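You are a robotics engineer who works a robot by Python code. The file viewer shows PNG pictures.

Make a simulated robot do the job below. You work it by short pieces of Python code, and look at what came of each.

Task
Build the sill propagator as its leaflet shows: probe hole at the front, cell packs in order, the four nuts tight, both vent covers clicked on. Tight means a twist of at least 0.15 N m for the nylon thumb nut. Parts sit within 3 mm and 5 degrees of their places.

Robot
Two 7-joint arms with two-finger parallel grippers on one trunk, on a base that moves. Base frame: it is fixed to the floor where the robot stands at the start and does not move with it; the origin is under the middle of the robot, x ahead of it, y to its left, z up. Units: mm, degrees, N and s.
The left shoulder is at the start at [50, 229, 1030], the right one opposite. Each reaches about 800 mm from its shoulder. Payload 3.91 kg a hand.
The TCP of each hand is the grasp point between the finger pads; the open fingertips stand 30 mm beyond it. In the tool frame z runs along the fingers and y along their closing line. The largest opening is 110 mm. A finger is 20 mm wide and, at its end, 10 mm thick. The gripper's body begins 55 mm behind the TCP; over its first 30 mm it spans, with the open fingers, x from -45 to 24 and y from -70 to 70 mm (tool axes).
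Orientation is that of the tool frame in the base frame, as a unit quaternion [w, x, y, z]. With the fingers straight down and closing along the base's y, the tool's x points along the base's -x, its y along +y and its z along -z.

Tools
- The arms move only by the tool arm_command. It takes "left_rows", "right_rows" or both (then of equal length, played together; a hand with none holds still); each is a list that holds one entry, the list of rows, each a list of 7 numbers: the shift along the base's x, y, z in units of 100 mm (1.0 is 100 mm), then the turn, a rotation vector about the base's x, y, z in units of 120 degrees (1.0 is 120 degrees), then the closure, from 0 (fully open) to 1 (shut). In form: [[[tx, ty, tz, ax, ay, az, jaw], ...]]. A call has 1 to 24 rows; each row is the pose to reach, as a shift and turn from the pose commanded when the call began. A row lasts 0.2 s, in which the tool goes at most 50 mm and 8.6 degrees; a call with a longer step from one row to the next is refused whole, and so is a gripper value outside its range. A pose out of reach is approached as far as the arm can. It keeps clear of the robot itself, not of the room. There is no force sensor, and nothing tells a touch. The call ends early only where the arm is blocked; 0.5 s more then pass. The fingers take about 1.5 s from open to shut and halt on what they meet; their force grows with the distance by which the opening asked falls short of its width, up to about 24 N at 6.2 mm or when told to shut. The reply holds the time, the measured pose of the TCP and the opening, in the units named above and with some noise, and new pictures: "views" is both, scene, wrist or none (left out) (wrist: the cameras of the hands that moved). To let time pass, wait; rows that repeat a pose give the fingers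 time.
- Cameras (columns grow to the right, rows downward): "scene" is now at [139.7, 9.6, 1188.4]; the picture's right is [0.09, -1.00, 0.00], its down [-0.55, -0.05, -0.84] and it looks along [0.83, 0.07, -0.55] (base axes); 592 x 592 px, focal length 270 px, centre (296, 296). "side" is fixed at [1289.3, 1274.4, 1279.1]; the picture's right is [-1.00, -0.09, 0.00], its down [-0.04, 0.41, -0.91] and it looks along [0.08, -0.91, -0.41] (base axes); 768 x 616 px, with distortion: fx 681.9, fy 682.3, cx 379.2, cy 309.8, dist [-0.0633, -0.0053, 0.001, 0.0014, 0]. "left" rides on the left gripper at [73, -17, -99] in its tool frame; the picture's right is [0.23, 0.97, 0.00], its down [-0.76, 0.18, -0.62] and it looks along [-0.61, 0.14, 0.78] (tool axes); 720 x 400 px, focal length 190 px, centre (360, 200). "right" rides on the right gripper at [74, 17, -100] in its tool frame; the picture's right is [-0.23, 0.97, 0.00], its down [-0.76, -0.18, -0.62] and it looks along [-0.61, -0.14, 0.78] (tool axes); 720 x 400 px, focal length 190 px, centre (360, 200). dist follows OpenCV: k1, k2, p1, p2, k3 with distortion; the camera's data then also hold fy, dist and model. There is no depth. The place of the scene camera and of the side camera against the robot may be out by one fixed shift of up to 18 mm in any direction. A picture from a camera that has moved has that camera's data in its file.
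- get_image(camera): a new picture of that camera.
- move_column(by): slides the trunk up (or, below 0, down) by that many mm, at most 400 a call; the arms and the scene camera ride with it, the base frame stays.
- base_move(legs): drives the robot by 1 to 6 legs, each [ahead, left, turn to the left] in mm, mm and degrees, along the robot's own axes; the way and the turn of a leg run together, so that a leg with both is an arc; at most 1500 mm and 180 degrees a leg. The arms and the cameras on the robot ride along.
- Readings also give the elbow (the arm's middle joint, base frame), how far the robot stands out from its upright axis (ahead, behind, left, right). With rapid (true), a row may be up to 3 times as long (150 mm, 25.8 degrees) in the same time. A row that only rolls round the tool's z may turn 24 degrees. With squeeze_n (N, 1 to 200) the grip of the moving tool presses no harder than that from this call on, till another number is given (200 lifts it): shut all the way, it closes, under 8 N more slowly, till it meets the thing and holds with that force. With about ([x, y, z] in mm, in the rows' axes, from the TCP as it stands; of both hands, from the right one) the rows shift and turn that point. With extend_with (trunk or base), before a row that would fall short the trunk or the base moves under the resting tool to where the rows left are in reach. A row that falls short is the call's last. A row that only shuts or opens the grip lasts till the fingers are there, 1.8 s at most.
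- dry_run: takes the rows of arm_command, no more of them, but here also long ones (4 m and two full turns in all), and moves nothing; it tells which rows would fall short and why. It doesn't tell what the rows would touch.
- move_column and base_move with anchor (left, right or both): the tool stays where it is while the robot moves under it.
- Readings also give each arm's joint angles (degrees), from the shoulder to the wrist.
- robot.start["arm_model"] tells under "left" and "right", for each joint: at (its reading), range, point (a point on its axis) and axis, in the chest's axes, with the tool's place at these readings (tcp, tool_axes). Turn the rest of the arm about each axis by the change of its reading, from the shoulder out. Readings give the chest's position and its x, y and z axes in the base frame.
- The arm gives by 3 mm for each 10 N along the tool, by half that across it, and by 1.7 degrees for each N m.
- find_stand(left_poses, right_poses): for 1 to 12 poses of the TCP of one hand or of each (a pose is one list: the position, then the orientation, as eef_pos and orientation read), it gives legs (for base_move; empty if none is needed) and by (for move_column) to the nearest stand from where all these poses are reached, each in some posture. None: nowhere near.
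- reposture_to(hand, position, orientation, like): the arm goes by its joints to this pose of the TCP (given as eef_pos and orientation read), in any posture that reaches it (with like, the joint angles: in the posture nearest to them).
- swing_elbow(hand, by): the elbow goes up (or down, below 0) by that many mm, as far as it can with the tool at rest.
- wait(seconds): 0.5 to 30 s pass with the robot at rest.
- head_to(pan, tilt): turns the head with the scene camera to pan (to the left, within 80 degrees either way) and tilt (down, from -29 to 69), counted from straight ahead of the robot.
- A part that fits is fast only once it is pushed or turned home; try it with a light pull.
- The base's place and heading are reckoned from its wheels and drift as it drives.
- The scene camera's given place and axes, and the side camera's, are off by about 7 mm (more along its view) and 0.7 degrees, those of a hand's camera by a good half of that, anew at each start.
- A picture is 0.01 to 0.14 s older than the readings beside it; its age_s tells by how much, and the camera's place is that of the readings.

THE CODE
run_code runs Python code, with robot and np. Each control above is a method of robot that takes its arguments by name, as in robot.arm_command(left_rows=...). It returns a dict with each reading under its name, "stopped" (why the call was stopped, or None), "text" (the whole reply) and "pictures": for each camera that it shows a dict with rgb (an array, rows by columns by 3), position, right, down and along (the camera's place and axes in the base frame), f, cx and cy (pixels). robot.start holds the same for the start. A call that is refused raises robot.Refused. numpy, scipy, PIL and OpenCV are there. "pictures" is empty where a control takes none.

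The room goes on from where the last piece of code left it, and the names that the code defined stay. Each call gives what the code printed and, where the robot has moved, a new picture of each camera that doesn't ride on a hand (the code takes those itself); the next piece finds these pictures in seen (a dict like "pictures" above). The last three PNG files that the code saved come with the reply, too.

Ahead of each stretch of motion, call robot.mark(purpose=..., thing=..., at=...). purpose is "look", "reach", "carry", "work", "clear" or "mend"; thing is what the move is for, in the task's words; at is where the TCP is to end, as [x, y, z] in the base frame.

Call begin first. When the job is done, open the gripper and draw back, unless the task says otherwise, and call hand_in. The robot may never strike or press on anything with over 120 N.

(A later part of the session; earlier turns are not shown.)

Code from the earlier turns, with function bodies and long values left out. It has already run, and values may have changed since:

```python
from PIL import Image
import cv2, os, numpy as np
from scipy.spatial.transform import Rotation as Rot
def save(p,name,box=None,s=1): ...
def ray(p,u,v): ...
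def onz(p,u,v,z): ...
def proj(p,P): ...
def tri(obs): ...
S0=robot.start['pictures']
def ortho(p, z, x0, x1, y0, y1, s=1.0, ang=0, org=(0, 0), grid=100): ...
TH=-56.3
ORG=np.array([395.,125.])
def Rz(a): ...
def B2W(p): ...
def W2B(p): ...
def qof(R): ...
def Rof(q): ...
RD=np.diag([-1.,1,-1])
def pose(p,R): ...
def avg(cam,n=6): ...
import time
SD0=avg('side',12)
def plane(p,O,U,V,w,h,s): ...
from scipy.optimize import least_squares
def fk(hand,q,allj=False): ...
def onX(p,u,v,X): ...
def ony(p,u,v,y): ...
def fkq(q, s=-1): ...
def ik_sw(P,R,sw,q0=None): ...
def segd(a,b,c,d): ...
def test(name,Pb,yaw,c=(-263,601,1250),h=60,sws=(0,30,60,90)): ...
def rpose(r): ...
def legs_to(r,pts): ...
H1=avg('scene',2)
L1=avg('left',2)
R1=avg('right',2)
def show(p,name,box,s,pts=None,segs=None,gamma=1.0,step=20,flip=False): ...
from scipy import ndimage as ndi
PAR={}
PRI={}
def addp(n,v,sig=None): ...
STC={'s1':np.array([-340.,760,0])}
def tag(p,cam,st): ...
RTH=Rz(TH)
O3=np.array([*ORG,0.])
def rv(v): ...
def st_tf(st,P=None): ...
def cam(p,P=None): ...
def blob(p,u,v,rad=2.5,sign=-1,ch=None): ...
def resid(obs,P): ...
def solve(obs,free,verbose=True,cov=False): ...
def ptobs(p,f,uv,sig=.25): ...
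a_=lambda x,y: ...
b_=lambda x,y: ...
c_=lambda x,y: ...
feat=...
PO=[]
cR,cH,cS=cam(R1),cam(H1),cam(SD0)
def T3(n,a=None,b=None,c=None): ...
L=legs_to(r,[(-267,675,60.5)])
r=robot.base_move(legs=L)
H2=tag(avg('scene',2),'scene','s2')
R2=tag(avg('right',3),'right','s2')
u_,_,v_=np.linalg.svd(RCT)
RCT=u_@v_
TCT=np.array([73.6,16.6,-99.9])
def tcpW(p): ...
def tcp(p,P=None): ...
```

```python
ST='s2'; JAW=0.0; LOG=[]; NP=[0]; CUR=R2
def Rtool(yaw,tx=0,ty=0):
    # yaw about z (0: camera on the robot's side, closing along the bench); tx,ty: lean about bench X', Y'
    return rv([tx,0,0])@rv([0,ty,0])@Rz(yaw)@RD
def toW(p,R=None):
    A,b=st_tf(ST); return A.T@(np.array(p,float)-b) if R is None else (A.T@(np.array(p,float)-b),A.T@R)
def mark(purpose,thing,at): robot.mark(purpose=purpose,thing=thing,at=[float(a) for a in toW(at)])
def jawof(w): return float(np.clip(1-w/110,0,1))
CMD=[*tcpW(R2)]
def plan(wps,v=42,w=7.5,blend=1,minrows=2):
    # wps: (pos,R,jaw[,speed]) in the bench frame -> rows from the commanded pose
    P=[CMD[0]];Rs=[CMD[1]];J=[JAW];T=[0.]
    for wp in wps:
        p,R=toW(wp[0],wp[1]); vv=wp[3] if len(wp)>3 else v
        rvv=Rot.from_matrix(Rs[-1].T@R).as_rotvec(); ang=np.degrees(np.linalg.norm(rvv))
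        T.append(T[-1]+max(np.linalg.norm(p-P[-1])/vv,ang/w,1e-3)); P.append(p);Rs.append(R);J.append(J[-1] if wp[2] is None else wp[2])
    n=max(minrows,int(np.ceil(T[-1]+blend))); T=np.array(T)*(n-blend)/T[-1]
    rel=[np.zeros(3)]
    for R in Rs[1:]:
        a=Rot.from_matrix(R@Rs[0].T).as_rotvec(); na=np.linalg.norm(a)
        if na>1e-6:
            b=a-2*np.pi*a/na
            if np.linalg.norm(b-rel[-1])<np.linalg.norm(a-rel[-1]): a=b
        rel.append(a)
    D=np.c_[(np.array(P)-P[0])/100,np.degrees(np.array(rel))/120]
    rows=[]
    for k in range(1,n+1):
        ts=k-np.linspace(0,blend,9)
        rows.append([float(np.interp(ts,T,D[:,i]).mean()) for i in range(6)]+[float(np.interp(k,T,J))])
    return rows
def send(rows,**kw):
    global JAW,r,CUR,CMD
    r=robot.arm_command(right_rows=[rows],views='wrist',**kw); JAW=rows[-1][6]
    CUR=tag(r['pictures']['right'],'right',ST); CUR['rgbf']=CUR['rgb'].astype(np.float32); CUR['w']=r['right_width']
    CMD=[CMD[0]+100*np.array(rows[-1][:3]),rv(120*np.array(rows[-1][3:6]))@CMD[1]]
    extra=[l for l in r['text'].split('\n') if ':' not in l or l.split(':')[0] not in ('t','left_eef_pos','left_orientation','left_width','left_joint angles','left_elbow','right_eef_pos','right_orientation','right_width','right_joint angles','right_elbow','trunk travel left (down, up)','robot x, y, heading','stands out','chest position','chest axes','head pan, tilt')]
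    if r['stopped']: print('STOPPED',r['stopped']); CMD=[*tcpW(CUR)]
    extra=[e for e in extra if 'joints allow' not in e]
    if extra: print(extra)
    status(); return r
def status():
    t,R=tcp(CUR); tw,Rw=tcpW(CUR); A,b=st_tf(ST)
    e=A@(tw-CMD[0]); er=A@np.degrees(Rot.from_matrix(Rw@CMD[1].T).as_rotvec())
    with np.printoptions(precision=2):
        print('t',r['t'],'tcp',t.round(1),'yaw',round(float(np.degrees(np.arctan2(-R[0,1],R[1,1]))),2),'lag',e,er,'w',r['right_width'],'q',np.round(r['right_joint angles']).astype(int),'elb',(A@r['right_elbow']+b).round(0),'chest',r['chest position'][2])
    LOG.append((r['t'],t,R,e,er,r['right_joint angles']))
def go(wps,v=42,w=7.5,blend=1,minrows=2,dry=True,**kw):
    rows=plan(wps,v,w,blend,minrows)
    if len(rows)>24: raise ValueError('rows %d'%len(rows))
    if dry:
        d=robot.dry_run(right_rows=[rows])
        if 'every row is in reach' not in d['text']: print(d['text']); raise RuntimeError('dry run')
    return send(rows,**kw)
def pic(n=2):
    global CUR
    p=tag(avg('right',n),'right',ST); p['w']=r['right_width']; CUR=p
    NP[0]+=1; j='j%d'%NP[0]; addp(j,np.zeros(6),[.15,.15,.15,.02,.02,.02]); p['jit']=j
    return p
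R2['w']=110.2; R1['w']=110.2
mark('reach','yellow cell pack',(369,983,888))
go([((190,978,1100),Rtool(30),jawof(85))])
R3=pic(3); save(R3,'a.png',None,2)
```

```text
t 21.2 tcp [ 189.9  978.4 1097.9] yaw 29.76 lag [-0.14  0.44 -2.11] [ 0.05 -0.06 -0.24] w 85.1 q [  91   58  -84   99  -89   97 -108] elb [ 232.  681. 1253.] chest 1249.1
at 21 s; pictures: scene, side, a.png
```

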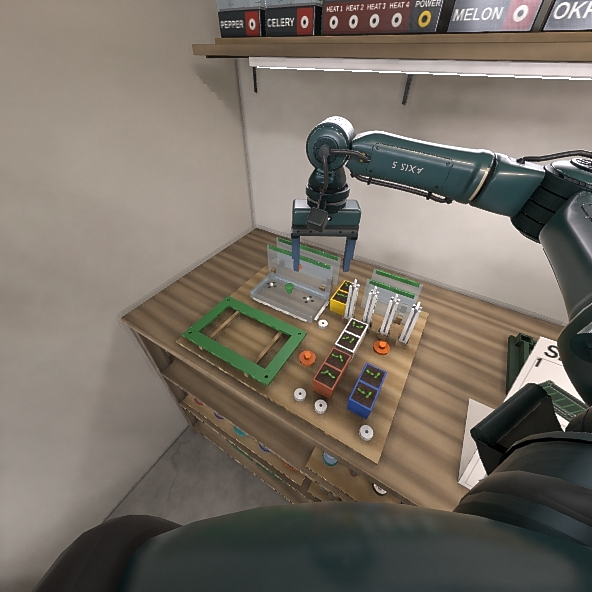

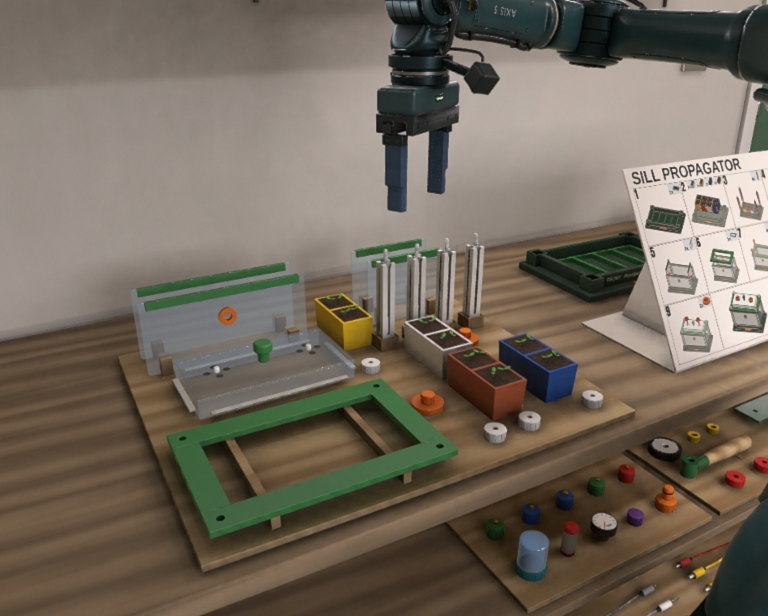

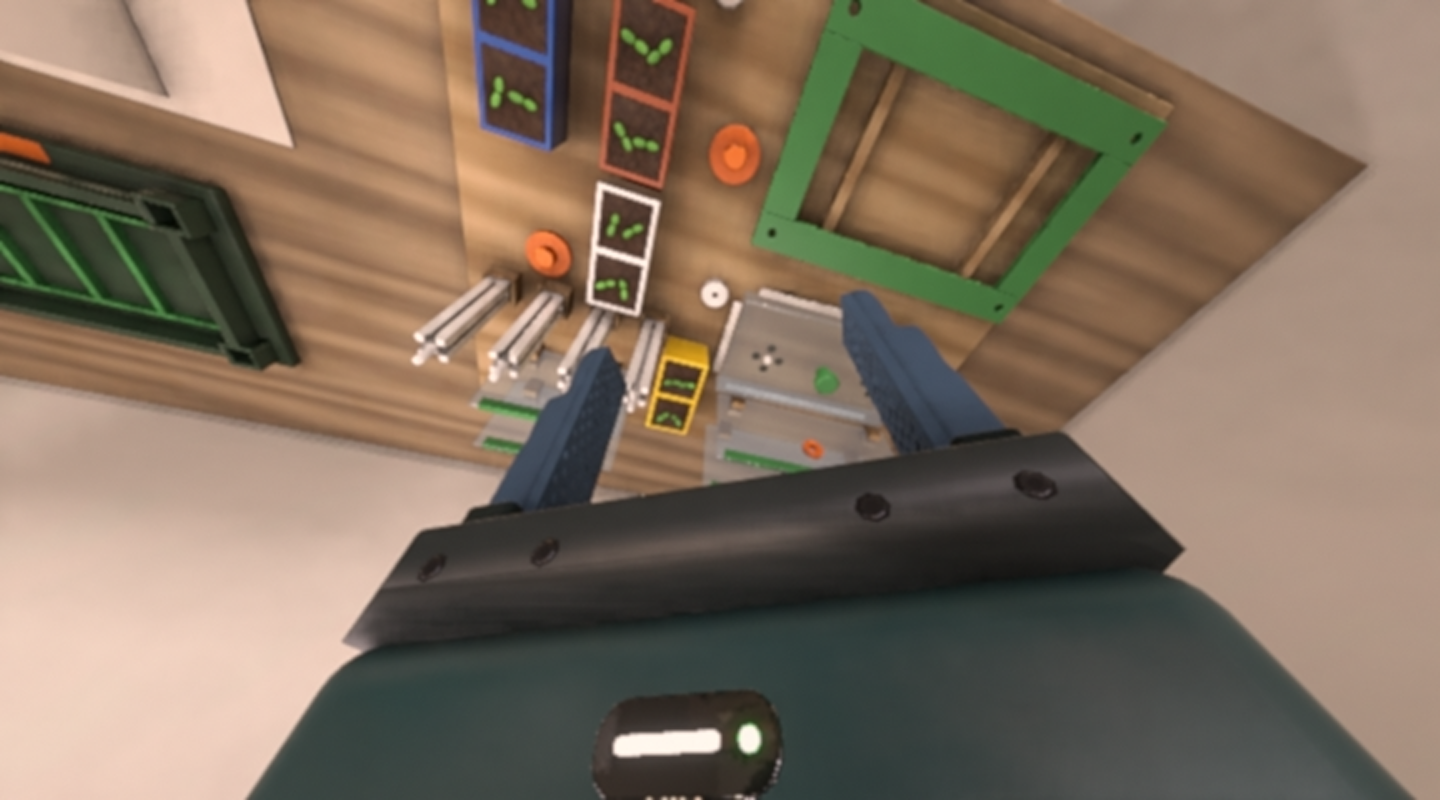

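```python
def addpts(p,names,rad=3,sign=-1,sig=.2,ch=None,maxd=3,off=(0,0),store=None):
    out=[]
    for n in names:
        u0=proj(cam(p),PAR[n])[0]+off; u=blob(p,*u0,rad=rad,sign=sign,ch=ch)
        ok=np.linalg.norm(u-u0)<maxd; print(n,u0,u-u0,'' if ok else 'REJ',end='; ')
        if ok: out.append(ptobs(p,lambda P,n=n:P[n],u,sig))
    print(); return out
PO+=addpts(R2,list(feat),rad=3.5)+addpts(H2,list(feat),rad=3)
for n,uv in dict(n4=(714.5/2,294/2),hFR=(854/2,7/2),hBR=(771/2,233/2),hFL=(1136/2,137/2),hBL=(998/2,307/2)).items():
    if n=='hFR': continue
    u=blob(R3,*uv,rad=4 if n!='hFL' else 5); print(n,u,proj(cam(R3),PAR[n])[0]); PO.append(ptobs(R3,lambda P,n=n:P[n],u,.2))
solve(PO,list(feat)+['c_right','c_scene','c_side','s2','k_right'])
print(np.linalg.norm(PAR['hFR']-PAR['hFL']),np.linalg.norm(PAR['hFR']-PAR['hBR']))
cR,cH,cS=cam(R1),cam(H1),cam(SD0)
a=T3('yel top BL',a_(603,1007),b_(863,293),c_(96,316)); b=T3('yel top FR',a_(607,864),None,c_(328,385)); T3('stud1',a_(487,938),b_(938,290),c_(381,118))
```

```text
n1 [284.2  20.8] [-1.5 -0.6] ; n2 [325.3  69.7] [-1.3 -0.8] ; n3 [342.6  90.1] [-1.1 -0.5] ; n4 [303.2 163.1] [-0.9 -0.4] ; hFR [370.3 117.2] [-1.  -0.4] ; hBR [328.6 155.8] [-0.8 -0.4] ; hFL [423.9 181.5] [-0.6 -0.1] ; hBL [384.2 206.8] [-0.2 -0.2] ; 
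n1 [365.1 431.6] [0.9 0. ] ; n2 [319.5 405.3] [ 0.7 -0.2] ; n3 [298.9 393.5] [0.6 0.1] ; n4 [322. 323.] [ 0.5 -0. ] ; hFR [265.1 376.8] [ 0.8 -0. ] ; hBR [298.6 333.9] [ 0.5 -0.2] ; hFL [189.1 332.9] [ 0.5 -0.3] ; hBL [227.8 300.3] [ 0.5 -0.1] ; 
n4 [357. 147.] [358.2 145.6]
hBR [385.5 116. ] [387.5 113.9]
hFL [568.   68.6] [574.5  65.6]
hBL [498.8 153.4] [502.1 152.4]
n1 [ 55.8  788.84 824.26] +- [1.37 1.4  5.47]
n2 [ 56.92 892.54 824.02] +- [1.38 1.67 5.16]
n3 [ 57.24 944.66 823.8 ] +- [1.45 1.96 5.02]
n4 [272.56 996.27 824.2 ] +- [2.58 2.38 4.93]
hFR [  47.93 1029.69  833.33] +- [1.65 2.52 4.79]
hBR [ 197.54 1028.57  833.8 ] +- [2.07 2.52 4.69]
hFL [  49.33 1279.56  833.5 ] +- [2.58 4.34 4.45]
hBL [ 199.39 1277.95  833.15] +- [2.9  4.39 4.45]
c_right [-1.1   1.35  0.86  0.27 -0.05  0.07] +- [2.43 2.36 2.57 0.2  0.21 0.25]
c_scene [-8.63  6.94 -5.09 -0.04 -0.25 -0.61] +- [3.34 3.99 3.29 0.27 0.26 0.26]
c_side [ -6.87   6.79 -12.41   0.16   0.28  -0.07] +- [4.83 6.93 5.89 0.41 0.29 0.33]
s2 [ 0.05  0.95 -0.05] +- [0.57 0.71 0.07]
k_right [ 0.01 -0.4  -0.39] +- [0.1  0.37 0.37]
n 88 med px 0.072 rms 0.103
249.87420867807484 149.61055043242735
yel top BL [ 439.1 1007.1  859.1] [0.7, 0.7, 0.2]
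yel top FR [340.2 958.4 859.5] [1.3, 1.3]
stud1 [326.4 942.8 964. ] [0.3, 0.3, 0.6]
at 21 s; pictures: none, as the robot has not moved
```

```python
go([((382,984,985),Rtool(0),jawof(60))])
R4=pic(3); show(R4,'a.png',(120,0,640,260),2.8)
```

```text
t 23.2 tcp [381.1 986.3 984.8] yaw 0.26 lag [-0.87  2.26 -0.24] [-0.08  0.13  0.26] w 60.4 q [  80   47  -85   48  -93   84 -119] elb [ 220.  734. 1211.] chest 1249.1
at 23 s; pictures: scene, side, a.png
```

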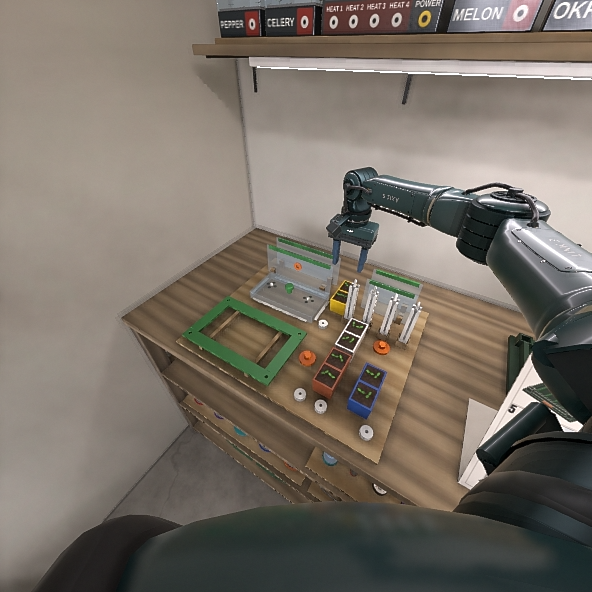

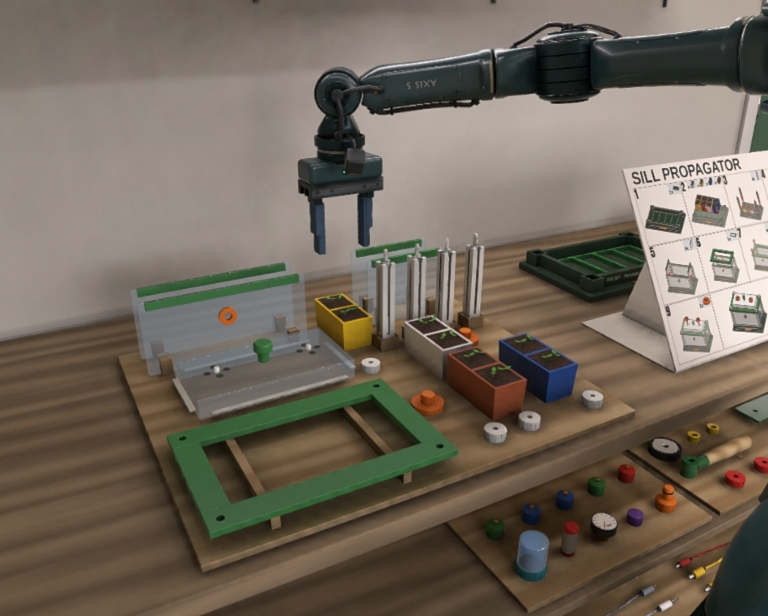

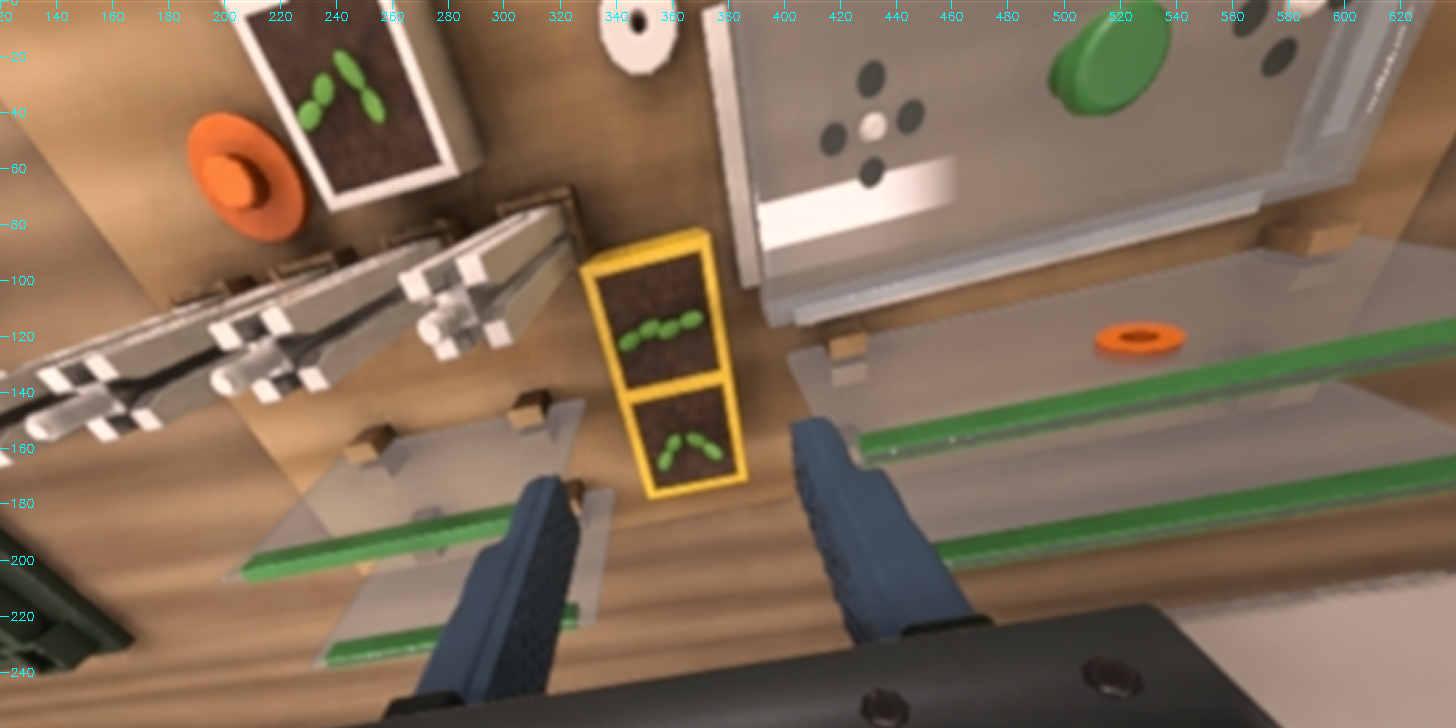

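```python
def camtool(P=None):
    P=PAR if P is None else P
    c=P['c_right'];k=P['k_right']; R=RCT@rv(c[3:]); o=TCT+RCT@c[:3]
    return dict(position=o,right=R[:,0],down=R[:,1],along=R[:,2],f=190.4+k[0],cx=360+k[1],cy=200+k[2])
BE=[(0,1),(2,3),(4,5),(6,7),(0,2),(1,3),(4,6),(5,7),(0,4),(1,5),(2,6),(3,7)]
def boxsegs(lo,hi):
    C=np.array([[x,y,z] for x in (lo[0],hi[0]) for y in (lo[1],hi[1]) for z in (lo[2],hi[2])],float)
    return np.array([[C[a],C[b]] for a,b in BE])
def psegs(c,S): return proj(c,np.array(S).reshape(-1,3)).reshape(-1,2,2)
def fingsegs(w): return np.concatenate([boxsegs((-10,w/2,-30),(10,w/2+10,30)),boxsegs((-10,-w/2-10,-30),(10,-w/2,30))])
RS=dict(S0['right']); RS['rgbf']=RS['rgb'].astype(np.float32)
ims=[]
for p,w,bs in ((R1,110.2,((250,160,320,250),(425,130,495,220))),(R4,60.4,((275,160,345,250),(395,140,465,230)))):
    ims.append(np.hstack([show(p,None,b,7,segs=psegs(camtool(),fingsegs(w)),gamma=.6,step=10) for b in bs]))
Image.fromarray(np.vstack(ims)).save('a.png')
SD4=tag(avg('side',3),'side',None)
t,R=tcp(R4); 
show(SD4,'b.png',(285,100,405,260),7,segs=psegs(cam(SD4),fingsegs(60.4)@R.T+t),gamma=.7,step=10);
```

```text
at 23 s; pictures: a.png, b.png
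```

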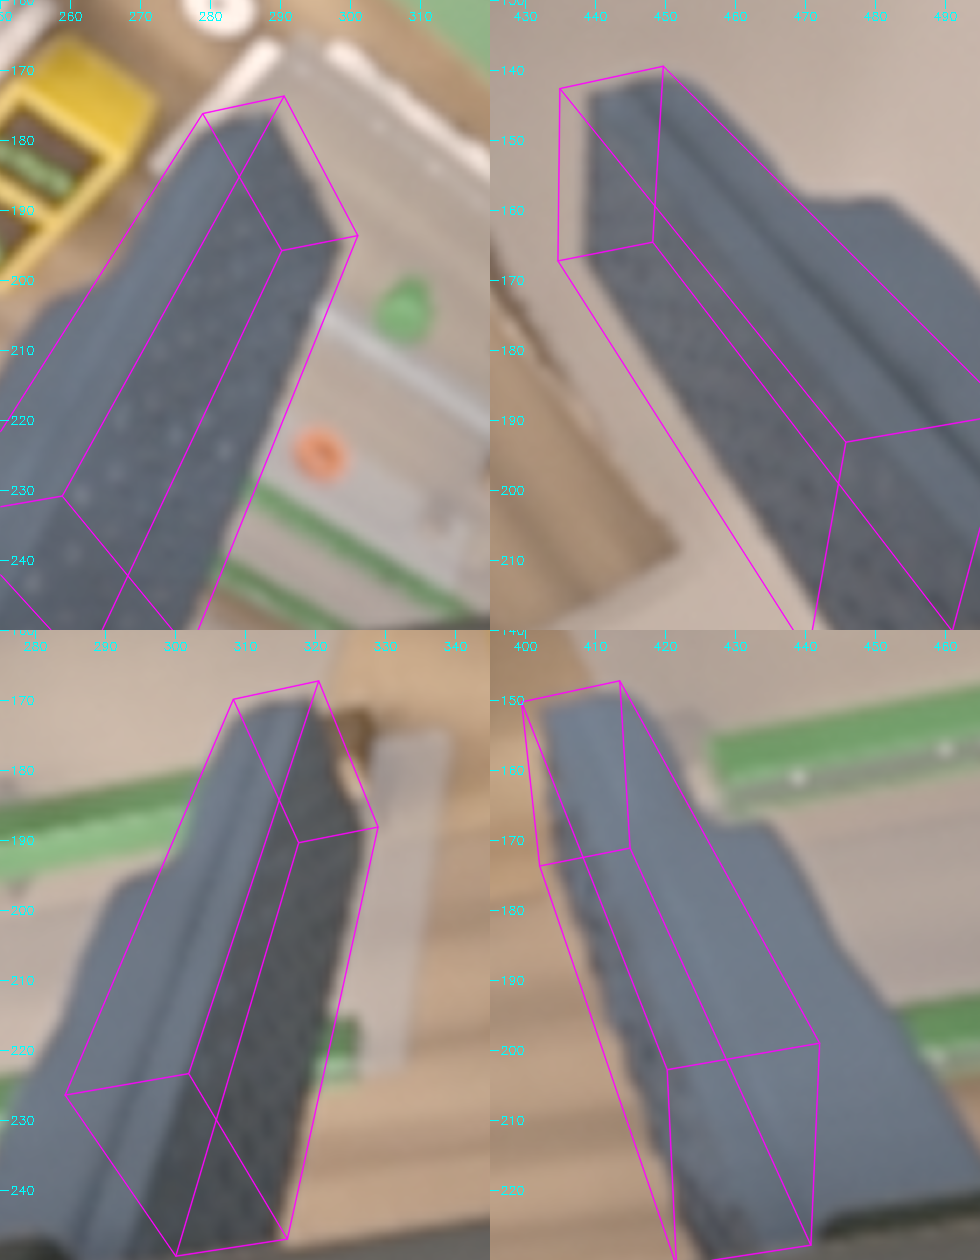

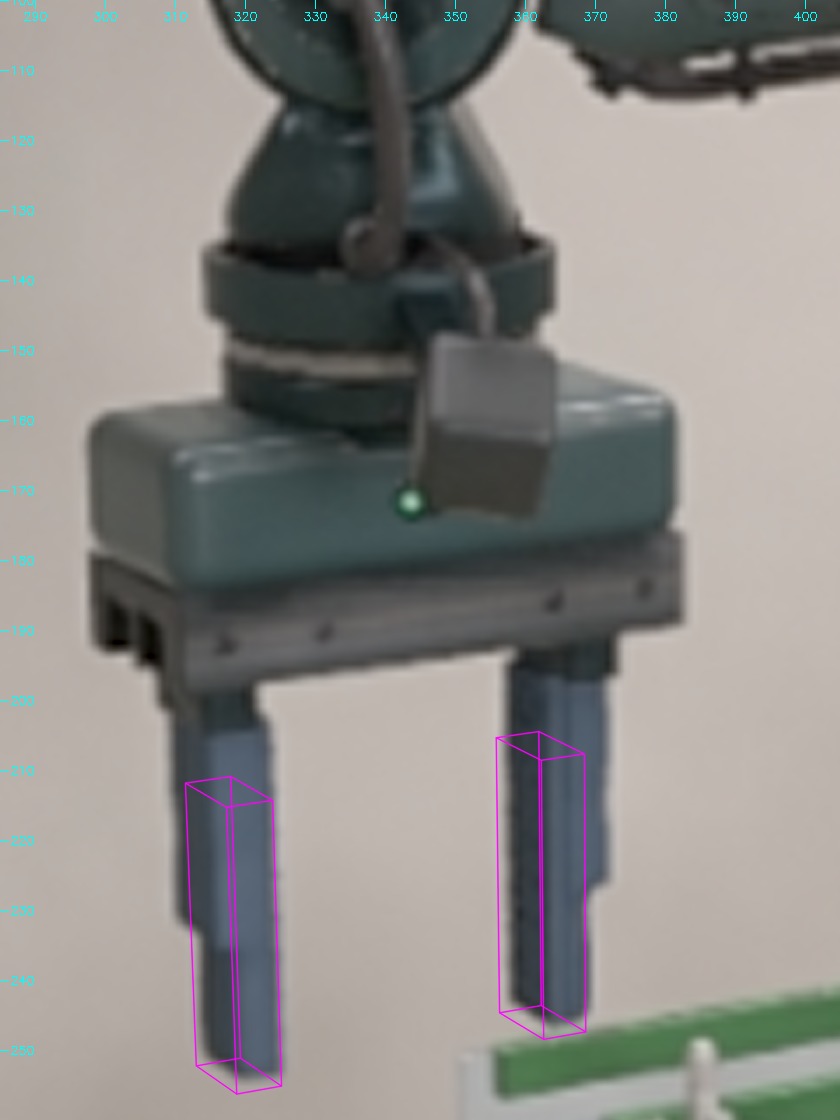

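```python
def hitbox(o,X,B):
    # B=(centre,R,half); True where the segment o->X passes through the box
    c,R,h=B; a=(o-c)@R; d=(X-c)@R-a
    with np.errstate(divide='ignore',invalid='ignore'):
        t1=(-h-a)/d; t2=(h-a)/d
    lo=np.nanmax(np.minimum(t1,t2),1); hi=np.nanmin(np.maximum(t1,t2),1)
    return (lo<hi)&(hi>0)&(lo<1)
def mkbox(lo,hi,t=np.zeros(3),R=np.eye(3),g=0.):
    lo=np.array(lo,float);hi=np.array(hi,float); return (t+R@(lo+hi)/2,R,(hi-lo)/2+g)
def gripboxes(w,t=np.zeros(3),R=np.eye(3),g=1.0,fing=True):
    B=[mkbox((-45,-68,-120),(24,68,-55),t,R,g+1)]
    if fing:
        for s in (1,-1):
            for z0,z1,th in ((5,30,11.5),(-56,6,17)):
                ys=sorted((s*(w/2+.5),s*(w/2+th))); B.append(mkbox((-10,ys[0],z0),(10,ys[1],z1),t,R,g))
    return B
def camx(p,P=None): return camtool(P) if p.get('tool') else cam(p,P)
def resid(obs,P):
    out=[]; cc={}
    for o in obs:
        k=id(o['p'])
        if k not in cc: cc[k]=camx(o['p'],P)
        d=proj(cc[k],o['f'](P))-o['uv']
        e=d.ravel() if o.get('n') is None else (d*o['n']).sum(1)
        out.append(e/o['sig'])
    return out
def edges(p,fn,occ=(),R=2.5,ch=None,pol=0,step=2.5,thr=3,sig=.35,trim=1.5,grip=True,mode='edge',minn=1,near=.5):
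    # fn(P)->Nx2x3 segments; pol: +1 if the channel rises to the left of the direction of travel... 0: either
    c=camx(p); S=np.array(fn(PAR)); uv=psegs(c,S); I=[];Tt=[]
    for i,(a,b) in enumerate(uv):
        L=np.linalg.norm(b-a)
        if L<=2*trim or L>3000 or min((S[i]-c['position'])@c['along'])<15: continue
        n=max(minn,min(40,int((L-2*trim)/step))); e=trim/L
        for t in e+(1-2*e)*(np.arange(n)+.5)/n: I.append(i);Tt.append(t)
    if not I: return []
    I=np.array(I);Tt=np.array(Tt)[:,None]; X=S[I,0]*(1-Tt)+S[I,1]*Tt; U=proj(c,X)
    D=uv[I,1]-uv[I,0]; D/=np.linalg.norm(D,axis=1)[:,None]; N=np.c_[D[:,1],-D[:,0]]
    im=p['rgbf']; Hh,Ww=im.shape[:2]
    ok=(U[:,0]>R+2)&(U[:,0]<Ww-R-3)&(U[:,1]>R+2)&(U[:,1]<Hh-R-3)
    occ=list(occ)
    if grip and p['cam']=='right' and not p.get('tool'): occ+=gripboxes(p['w'],*tcp(p))
    if grip and p.get('tool'): occ+=gripboxes(p['w'],fing=(grip=='all'))
    for B in occ: ok&=~hitbox(c['position'],X,B)
    I,Tt,U,D,N=I[ok],Tt[ok],U[ok],D[ok],N[ok]
    if not len(I): return []
    s=np.arange(-R-1.5,R+1.51,.25); al=np.array([-1,-.33,.33,1.])*min(step/2.5,1)
    G=U[:,None,None,:]+s[None,:,None,None]*N[:,None,None,:]+al[None,None,:,None]*D[:,None,None,:]
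    pr=cv2.remap(im,G[...,0].reshape(len(U),-1).astype(np.float32),G[...,1].reshape(len(U),-1).astype(np.float32),cv2.INTER_CUBIC).reshape(len(U),len(s),len(al),3).mean(2)
    if ch is not None: pr=pr@np.array(ch,float)[:,None]
    if mode=='edge':
        g=ndi.gaussian_filter1d(pr,1.6,axis=1,order=1,mode='nearest')*4
        g=np.sqrt((g**2).mean(2)) if (ch is None or np.all(pol==0)) else g[...,0]*(np.broadcast_to(pol,len(S))[I][:,None])
    else:
        g=-ndi.gaussian_filter1d(pr,3,axis=1,order=2,mode='nearest').mean(2)*16*(pol or 1)
    pk=(g[:,1:-1]>g[:,:-2])&(g[:,1:-1]>=g[:,2:])&(np.abs(s[1:-1])<=R)
    sc=np.where(pk,g[:,1:-1]*(1-near*np.abs(s[1:-1])/R),-1); k=sc.argmax(1)+1; j=np.arange(len(U))
    ok=(sc.max(1)>0)&(g[j,k]>thr)
    den=g[j,k-1]-2*g[j,k]+g[j,k+1]; den[den==0]=-1
    off=s[k]+.25*.5*(g[j,k-1]-g[j,k+1])/den
    I,Tt=I[ok],Tt[ok]
    if not len(I): return []
    def f(P,I=I,Tt=Tt):
        S=np.array(fn(P)); return S[I,0]*(1-Tt)+S[I,1]*Tt
    return [dict(p=p,f=f,uv=(U+off[:,None]*N)[ok],n=N[ok],sig=sig,I=I)]
def showfit(p,obs,box,s,name=None,segs=None,gamma=.8):
    c=camx(p); pts=[(o['uv'],(0,255,255)) for o in obs if o['p'] is p]
    if box is None:
        A=np.concatenate([q[0] for q in pts]+([psegs(c,segs).reshape(-1,2)] if segs is not None else [])); lo=A.min(0)-8; hi=A.max(0)+8; box=[int(lo[0]),int(lo[1]),int(hi[0]),int(hi[1])]
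        s=min(s/(box[2]-box[0]),s/(box[3]-box[1]))
    return show(p,name,box,s,pts=pts,segs=None if segs is None else psegs(c,segs),gamma=gamma)
def tile(ims,name,nc=None):
    nc=nc or len(ims); rows=[]
    for i in range(0,len(ims),nc):
        rr=ims[i:i+nc]; h=max(a.shape[0] for a in rr); rows.append(np.hstack([np.pad(a,((0,h-a.shape[0]),(0,4),(0,0))) for a in rr]))
    w=max(a.shape[1] for a in rows); Image.fromarray(np.vstack([np.pad(a,((0,4),(0,w-a.shape[1]),(0,0))) for a in rows])).save(name)
def astool(p): q=dict(p); q['tool']=True; return q
addp('fing',[1.2,9.7,29.5],[1,.5,.7])   # pad offset, half width, tip z
def fingedges(w):
    def fn(P):
        d,h,z=P['fing']; out=[]
        for s in (1,-1):
            y=s*(w/2+d)
            out+=[[(-h,y,z-2),(-h,y,-15)],[(-h+2,y,z),(h-2,y,z)],[(h,y+s*1,z),(h,y+s*7,z)]]
        return np.array(out,float)
    return fn
R1['w']=110.2
FT=[astool(p) for p in (RS,R1,R3,R4)]; FT[0]['w']=110.2; FT[0]['cam']='right'
FO=[]
for p in FT: FO+=edges(p,fingedges(p['w']),R=3,sig=.6)
# packs
addp('pk',[103,48,49.5],2); addp('zb',[809.5],5)
for n,c in dict(yellow=(390,983),white=(246,903),red=(133,903),blue=(133,820)).items(): addp(n,[*c,-.4],[10,10,2])
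def packpose(n,P): return np.array([P[n][0],P[n][1],P['zb'][0]]),Rz(P[n][2])
def packloc(P): l,w,h=P['pk']; return boxsegs((-l/2,-w/2,0),(l/2,w/2,h))
def packfn(n):
    def fn(P): t,R=packpose(n,P); return packloc(P)@R.T+t
    return fn
def packbox(n,g): l,w,h=PAR['pk']; return mkbox((-l/2,-w/2,0),(l/2,w/2,h),*packpose(n,PAR),g)
PO+=addpts(R4,['n4'],rad=6,maxd=6)
solve(PO+FO,list(feat)+['c_right','c_scene','c_side','s2','k_right','fing'],verbose=['c_right','fing','k_right','hFR'])
allp=np.concatenate([packfn(n)(PAR) for n in ('yellow','white','red','blue')])
tile([showfit(R3,[],(220,0,380,230),3.5,segs=allp),showfit(R4,[],(200,0,400,190),4,segs=allp),showfit(SD0,[],(300,280,590,430),3,segs=allp),showfit(FT[1],FO,(260,130,470,230),3,segs=fingedges(110.2)(PAR))],'a.png',2)
```

```text
n4 [346.5   4.5] [1.2 3.4] ; 
hFR [  49.49 1030.89  827.46] +- [0.69 0.65 2.16]
c_right [-1.17  0.39  4.12  0.23 -0.21  0.29] +- [0.19 0.48 0.72 0.12 0.1  0.08]
k_right [ 0.01 -0.61 -0.33] +- [0.1  0.32 0.36]
fing [ 0.61  9.6  29.33] +- [0.16 0.1  0.68]
n 263 med px 0.095 rms 0.244
at 23 s; pictures: a.png
```

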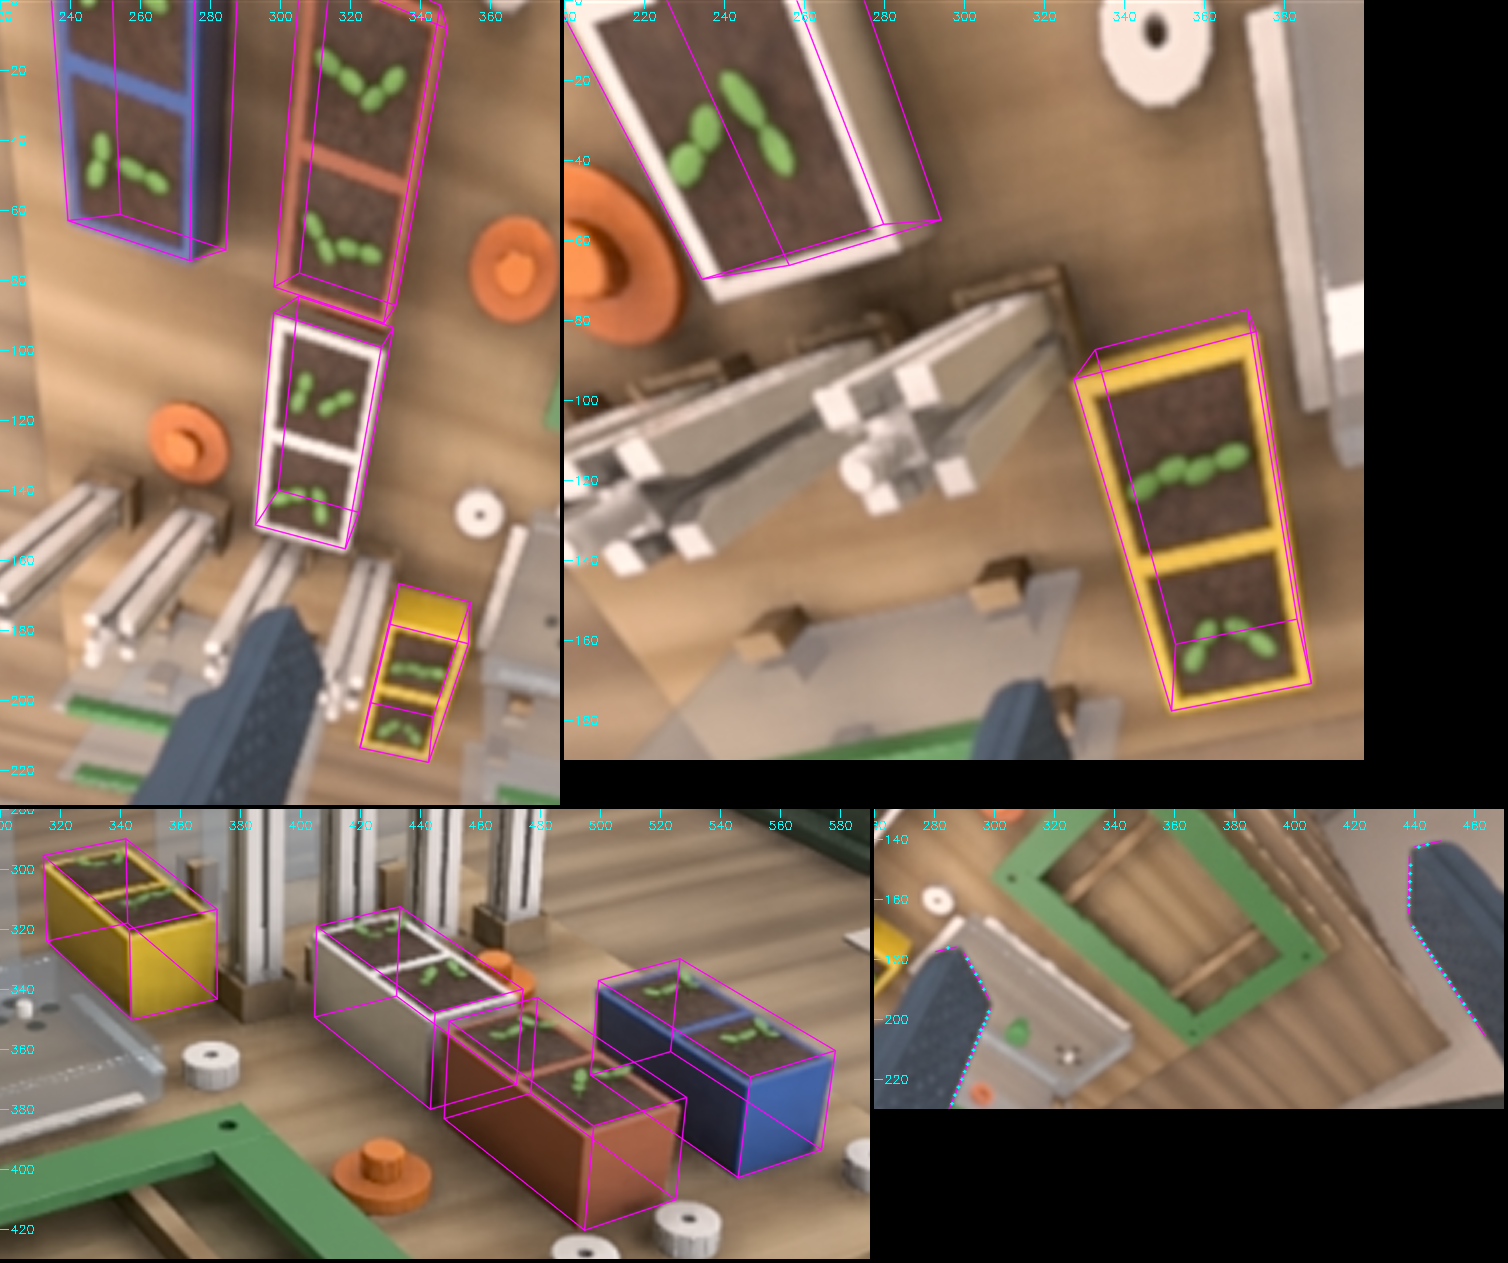

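```python
PAR['zb'][0]=803.5; PRI['zb'][0][0]=803.5; PAR['white'][:2]=(249,906); PAR['red'][:2]=(135,905); PAR['blue'][:2]=(135,820); PAR['yellow'][:2]=(392,984)
addp('rim',[3,2.5,0],[1,1,1])
def packloc(P):
    l,w,h=P['pk']; a,b,dz=P['rim']; S=[boxsegs((-l/2,-w/2,0),(l/2,w/2,h))]; z=h+dz
    for s in (1,-1):
        x0,x1,y=s*b,s*(l/2-a),w/2-a
        S.append(np.array([[(x0,-y,z),(x0,y,z)],[(x1,-y,z),(x1,y,z)],[(x0,y,z),(x1,y,z)],[(x0,-y,z),(x1,-y,z)]]))
    return np.concatenate(S)
PK=('yellow','white','red','blue')
POSTS0=[(327,943.5),(326,891.5),(325.5,840),(325,788)]
def occ0(n): return [packbox(m,-.3 if m==n else 1.5) for m in PK]+[mkbox((x-15,y-15,800),(x+15,y+15,960)) for x,y in POSTS0]
CAL=['c_right','c_scene','c_side','s2','k_right','fing','k_side','k_scene']
for it,Rr in enumerate((3,2,1.2)):
    EO=[]
    for p in (R1,R2,R3,R4,SD0,H1,H2):
        for n in PK: EO+=edges(p,packfn(n),occ0(n),R=Rr if p in (R4,SD0) or Rr<2 else 1.8,step=5,sig=.4,thr=4) if True else []
    t0=time.time(); solve(PO+FO+EO,list(feat)+CAL+list(PK)+['pk','zb','rim'],verbose=(it==2) or ['pk']); print(time.time()-t0)
allp=np.concatenate([packfn(n)(PAR) for n in PK])
tile([showfit(R4,EO,(200,0,400,190),4,segs=allp),showfit(R3,EO,(220,0,380,230),3.3,segs=allp)],'a.png',2)
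```

```text
Traceback (most recent call last):
  File "code25", line 17, in <module>
    for n in PK: EO+=edges(p,packfn(n),occ0(n),R=Rr if p in (R4,SD0) or Rr<2 else 1.8,step=5,sig=.4,thr=4) if True else []
                                                       ^^^^^^^^^^^^^
ValueError: The truth value of an array with more than one element is ambiguous. Use a.any() or a.all()
at 23 s; pictures: none, as the robot has not moved
```

```python
for it,Rr in enumerate((3,2,1.2)):
    EO=[]
    for p in (R1,R2,R3,R4,SD0,H1,H2):
        for n in PK: EO+=edges(p,packfn(n),occ0(n),R=Rr if (p is R4 or p is SD0 or Rr<2) else 1.8,step=5,sig=.4,thr=4)
    t0=time.time(); solve(PO+FO+EO,list(feat)+CAL+list(PK)+['pk','zb','rim'],verbose=(it==2) or ['pk']); print(time.time()-t0)
allp=np.concatenate([packfn(n)(PAR) for n in PK])
tile([showfit(R4,EO,(200,0,400,190),4,segs=allp),showfit(R3,EO,(220,0,380,230),3.3,segs=allp)],'a.png',2)
```

```text
pk [101.55  47.29  45.05] +- [0.14 0.09 0.16]
n 1743 med px 0.332 rms 0.784
8.782350301742554
pk [101.76  47.51  44.73] +- [0.14 0.1  0.16]
n 1729 med px 0.318 rms 0.696
7.629614591598511
n1 [ 56.76 788.94 816.34] +- [0.43 0.42 0.96]
n2 [ 58.28 893.6  816.92] +- [0.42 0.37 0.95]
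n3 [ 58.91 946.12 816.99] +- [0.43 0.36 0.95]
n4 [276.43 996.64 817.35] +- [0.3  0.24 0.89]
hFR [  49.92 1031.78  827.08] +- [0.45 0.38 0.96]
hBR [ 201.   1029.67  827.11] +- [0.44 0.3  0.95]
hFL [  53.33 1283.29  827.49] +- [0.59 0.56 0.96]
hBL [ 204.6  1281.21  827.25] +- [0.62 0.49 0.96]
c_right [-0.84 -0.21  3.84 -0.07 -0.39  0.45] +- [0.12 0.45 0.7  0.07 0.06 0.05]
c_scene [-12.82   7.46  -4.38  -0.1    0.18  -0.3 ] +- [1.14 1.3  0.99 0.12 0.11 0.07]
c_side [ -9.79   7.66 -15.08  -0.06   0.33   0.26] +- [1.47 1.16 1.07 0.06 0.09 0.05]
s2 [ 0.12 -0.2   0.01] +- [0.2  0.35 0.04]
k_right [-0.07 -0.79 -0.1 ] +- [0.1  0.21 0.26]
fing [ 0.7   9.5  29.43] +- [0.15 0.1  0.67]
k_side [-0.01 -0.55 -0.54] +- [0.1 0.4 0.4]
k_scene [-0.01 -0.31 -0.42] +- [0.1  0.37 0.38]
yellow [392.88 982.91  -0.36] +- [0.27 0.25 0.14]
white [250.21 904.57   0.13] +- [0.24 0.21 0.13]
red [135.79 904.86  -0.63] +- [0.26 0.21 0.12]
blue [134.64 819.04  -1.05] +- [0.28 0.26 0.12]
pk [102.31  48.12  44.  ] +- [0.13 0.09 0.16]
zb [807.67] +- [0.86]
rim [3.2  3.09 1.61] +- [0.05 0.06 0.09]
n 1607 med px 0.247 rms 0.462
6.68484091758728
at 23 s; pictures: a.png
```

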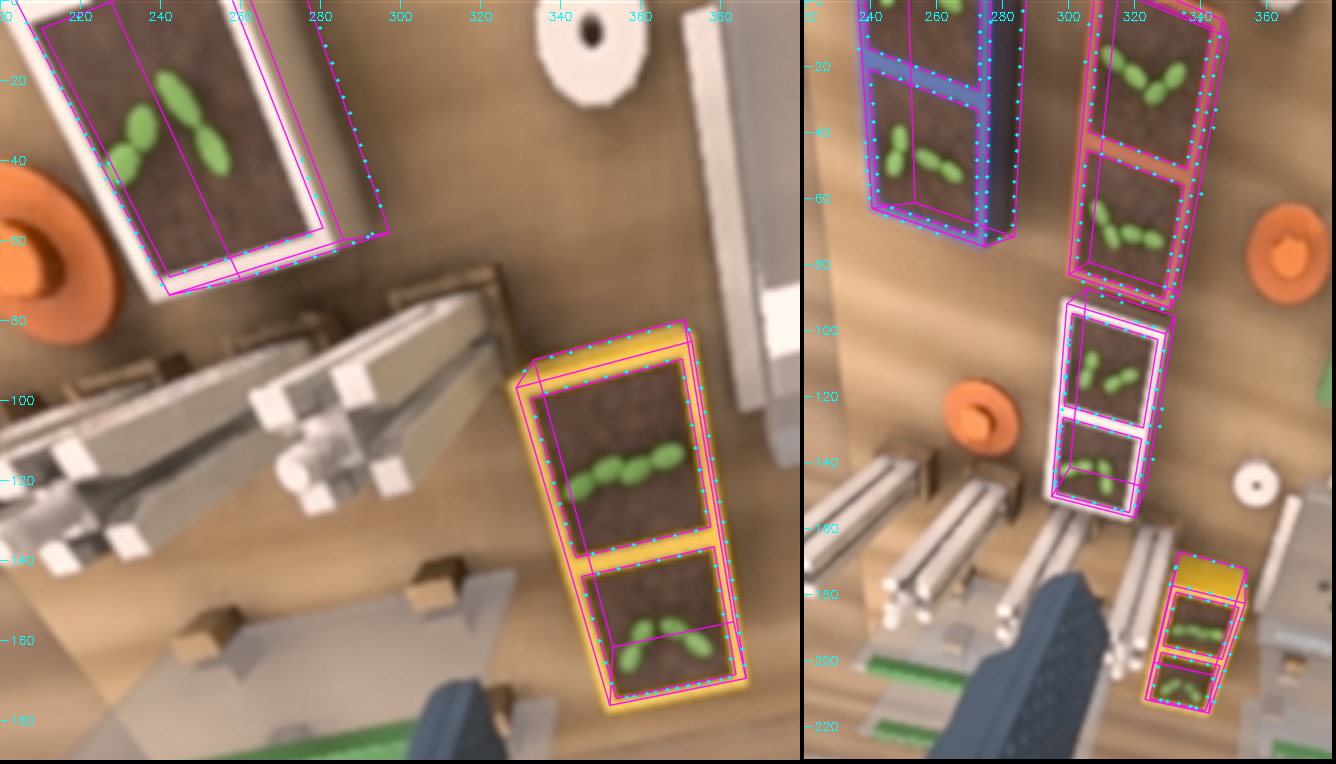

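```python
def rect(x0,x1,y0,y1,z):  # counter-clockwise from above: inside is on the +N side
    C=[(x0,y0,z),(x1,y0,z),(x1,y1,z),(x0,y1,z)]; return np.array([[C[i],C[(i+1)%4]] for i in range(4)],float)
def sil(p,fn,occ=(),sign=1,sel=None,**kw):
    c=camx(p); S=np.array(fn(PAR))
    if ((S.reshape(-1,3)-c['position'])@c['along']).min()<15: return []
    uv=psegs(c,S); A=uv.reshape(-1,2); keep=[];pol=[]
    for i,(a,b) in enumerate(uv):
        D=(b-a)/max(np.linalg.norm(b-a),1e-9); N=np.array([D[1],-D[0]]); d=(A-a)@N
        if sel is not None and not sel(S[i]): continue
        if d.min()>-1e-3: keep.append(i);pol.append(sign)
        elif d.max()<1e-3: keep.append(i);pol.append(-sign)
    if not keep: return []
    return edges(p,lambda P:np.array(fn(P))[keep],occ,pol=np.array(pol),**kw)
LUM=(.33,.45,.22)
CH=dict(yellow=(.5,.5,-1),white=(0,.2,.8),red=(1,-1,0),blue=(-.7,0,.7))
def soilloc(P):
    l,w,h=P['pk']; a,b,dz=P['rim']
    return np.concatenate([rect(b,l/2-a,-w/2+a,w/2-a,h+dz),rect(-l/2+a,-b,-w/2+a,w/2-a,h+dz)])
def outloc(P): l,w,h=P['pk']; return boxsegs((-l/2,-w/2,0),(l/2,w/2,h))
def placed(loc,pose):
    def fn(P): t,R=pose(P); return loc(P)@R.T+t
    return fn
def packobs(p,n,pose,occ,R,step=5,grip=True):
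    chs=dict(yellow=LUM,white=LUM,red=(1,0,0),blue=(0,0,1))[n]
    o=edges(p,placed(soilloc,pose),occ,R=R,ch=chs,pol=-1,step=step,sig=.3,thr=4,grip=grip)
    sel=(lambda s: s[:,2].min()>pose(PAR)[0][2]+20) if (n=='white' and not p.get('tool')) else None
    o+=sil(p,placed(outloc,pose),occ,R=R,ch=CH[n],step=step,sig=.5,thr=3,sel=sel,grip=grip)
    return o
PAR['pk'][:]=(104,48,46); PAR['rim'][:]=(3,3,.5); PRI['rim']=(np.array([3,3,.5]),np.array([1,1,.5]))
for it,Rr in enumerate((3,2,1.5)):
    EO=[]
    for p in (R1,R2,R3,R4,SD0,H1,H2):
        for n in PK: EO+=packobs(p,n,lambda P,n=n:packpose(n,P),occ0(n),Rr)
    solve(PO+FO+EO,list(feat)+CAL+list(PK)+['pk','zb','rim'],verbose=(it==2) or ['pk'])
allp=np.concatenate([packfn(n)(PAR) for n in PK])
tile([showfit(R4,EO,(200,0,400,190),4,segs=allp),showfit(R3,EO,(220,0,380,230),3.3,segs=allp)],'a.png',2)
```

```text
pk [103.67  48.61  45.15] +- [0.16 0.13 0.28]
n 1410 med px 0.214 rms 0.534
pk [102.97  48.52  46.42] +- [0.25 0.15 0.28]
n 797 med px 0.203 rms 0.441
n1 [ 55.64 789.75 818.77] +- [0.41 0.4  0.95]
n2 [ 57.5  893.87 818.96] +- [0.41 0.35 0.95]
n3 [ 58.24 946.2  818.92] +- [0.41 0.34 0.94]
n4 [276.24 996.6  818.51] +- [0.29 0.23 0.89]
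hFR [  49.52 1031.54  828.78] +- [0.44 0.37 0.95]
hBR [ 200.26 1029.48  828.95] +- [0.42 0.29 0.94]
hFL [  53.38 1282.74  829.02] +- [0.57 0.54 0.95]
hBL [ 204.5  1280.47  828.76] +- [0.62 0.48 0.96]
c_right [-1.04 -0.25  4.07  0.13 -0.3   0.46] +- [0.12 0.45 0.7  0.07 0.06 0.04]
c_scene [-12.6   10.67  -3.67   0.22   0.08  -0.29] +- [1.12 1.24 0.96 0.12 0.11 0.07]
c_side [ -9.98   6.73 -15.01  -0.03   0.38   0.28] +- [1.48 1.15 1.07 0.06 0.09 0.05]
s2 [-0.32  0.61 -0.08] +- [0.18 0.34 0.04]
k_right [ 0.02 -0.78 -0.75] +- [0.09 0.21 0.26]
fing [ 0.63  9.52 29.45] +- [0.15 0.1  0.67]
k_side [-0.01 -0.52 -0.55] +- [0.1 0.4 0.4]
k_scene [-0.02 -0.82 -0.59] +- [0.1  0.36 0.38]
yellow [392.52 982.44  -0.65] +- [0.26 0.23 0.13]
white [249.81 903.18  -1.1 ] +- [0.24 0.19 0.14]
red [135.22 904.89  -0.87] +- [0.25 0.2  0.12]
blue [133.8  819.72  -0.97] +- [0.27 0.25 0.13]
pk [103.85  48.78  45.2 ] +- [0.16 0.13 0.27]
zb [811.05] +- [0.86]
rim [ 3.87  3.05 -1.44] +- [0.07 0.05 0.13]
n 1376 med px 0.2 rms 0.425
at 23 s; pictures: a.png
```

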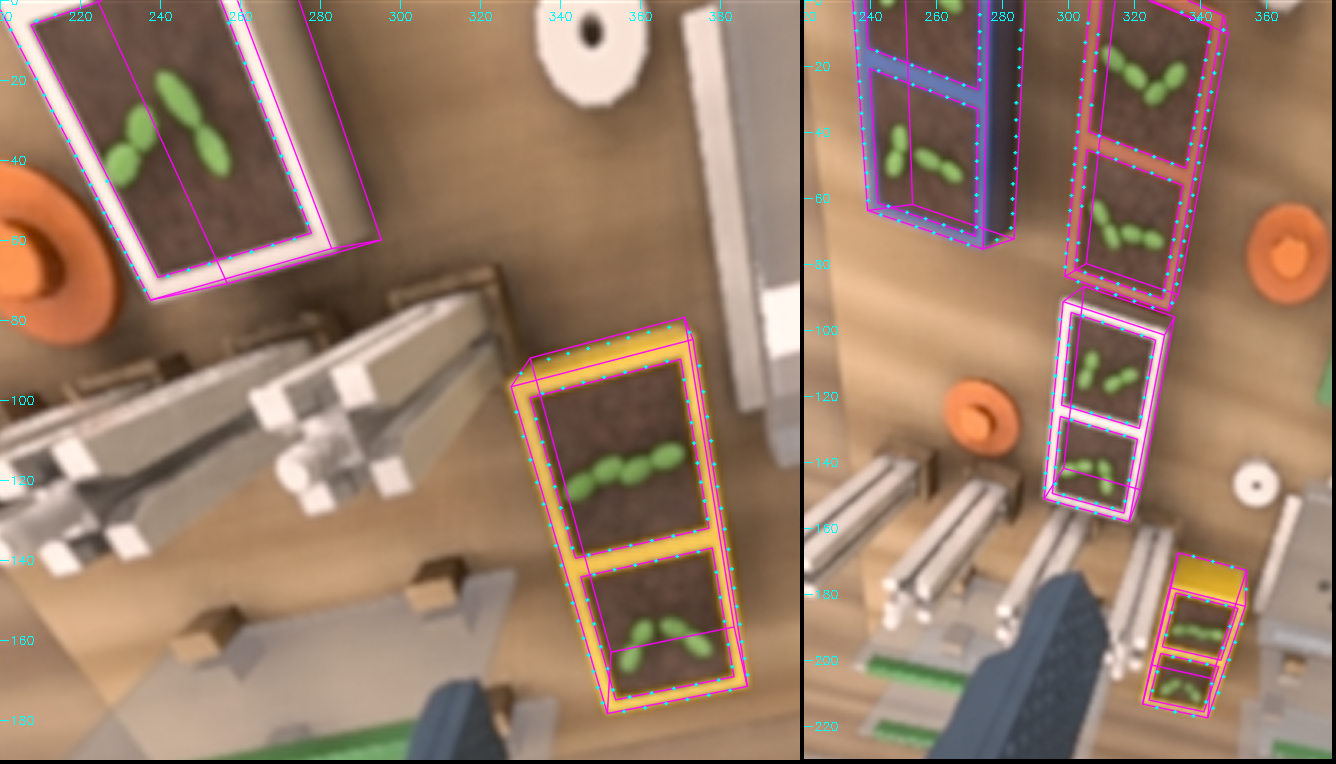

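```python
c4,c3,cS,cH=cam(R4),cam(R3),cam(SD0),cam(H1)
d_=lambda x,y:(120+x/2.8,y/2.8)
print('short front bottom-left',onz(c4,*d_(584,400),805.5)); print('short back bottom-left',onz(c4,*d_(612,490),805.5))
print('long front bottom-right',onz(c4,*d_(787,355),805.5))
print('strip long front R',tri([(c4,*d_(861,436)),(cS,299,274.5),(cH,*b_(796,224))]))
print('strip short back L',tri([(c4,*d_(577,604)),(cS,*c_(264,119))]))
print('stud1',tri([(c4,*d_(431,329)),(cS,*c_(381,118))]))
print('post1 top FL',tri([(c4,*d_(479,253)),(cS,*c_(369,174))]))
print('lid BR',onz(c4,*d_(768,326),830),onz(c4,*d_(744,288),812))
```

```text
short front bottom-left [406.4 930.  805.5]
short back bottom-left [463.2 928.  805.5]
long front bottom-right [ 407.9 1037.9  805.5]
strip long front R (array([ 402.5, 1044.8,  917.2]), [2.0, 1.6, 1.9])
strip short back L (array([446.7, 928.9, 922.1]), [0.3, 0.3])
stud1 (array([329.3, 942.5, 960.3]), [0.0, 0.0])
post1 top FL (array([319.5, 953.3, 944.1]), [0.3, 0.3])
lid BR [ 384.4 1027.6  830. ] [ 370.6 1020.8  812. ]
at 23 s; pictures: none, as the robot has not moved
```

```python
def grip(j=1.0,**kw):
    return send([[0,0,0,0,0,0,j]],**kw)
go([((391,982,905),Rtool(-.8),None),((391,982,871.5),Rtool(-.8),None,20)])
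R5=pic(2)
show(R5,'a.png',(200,40,560,260),3,segs=psegs(cam(R5),packfn('yellow')(PAR)));
```

```text
t 24.6 tcp [392.9 979.5 872.9] yaw -0.85 lag [ 1.85 -2.47  1.41] [ 0.11 -0.27 -0.05] w 60.4 q [  69   37  -84   28  -91   72 -129] elb [ 194.  775. 1158.] chest 1249.1
at 25 s; pictures: scene, side, a.png
```

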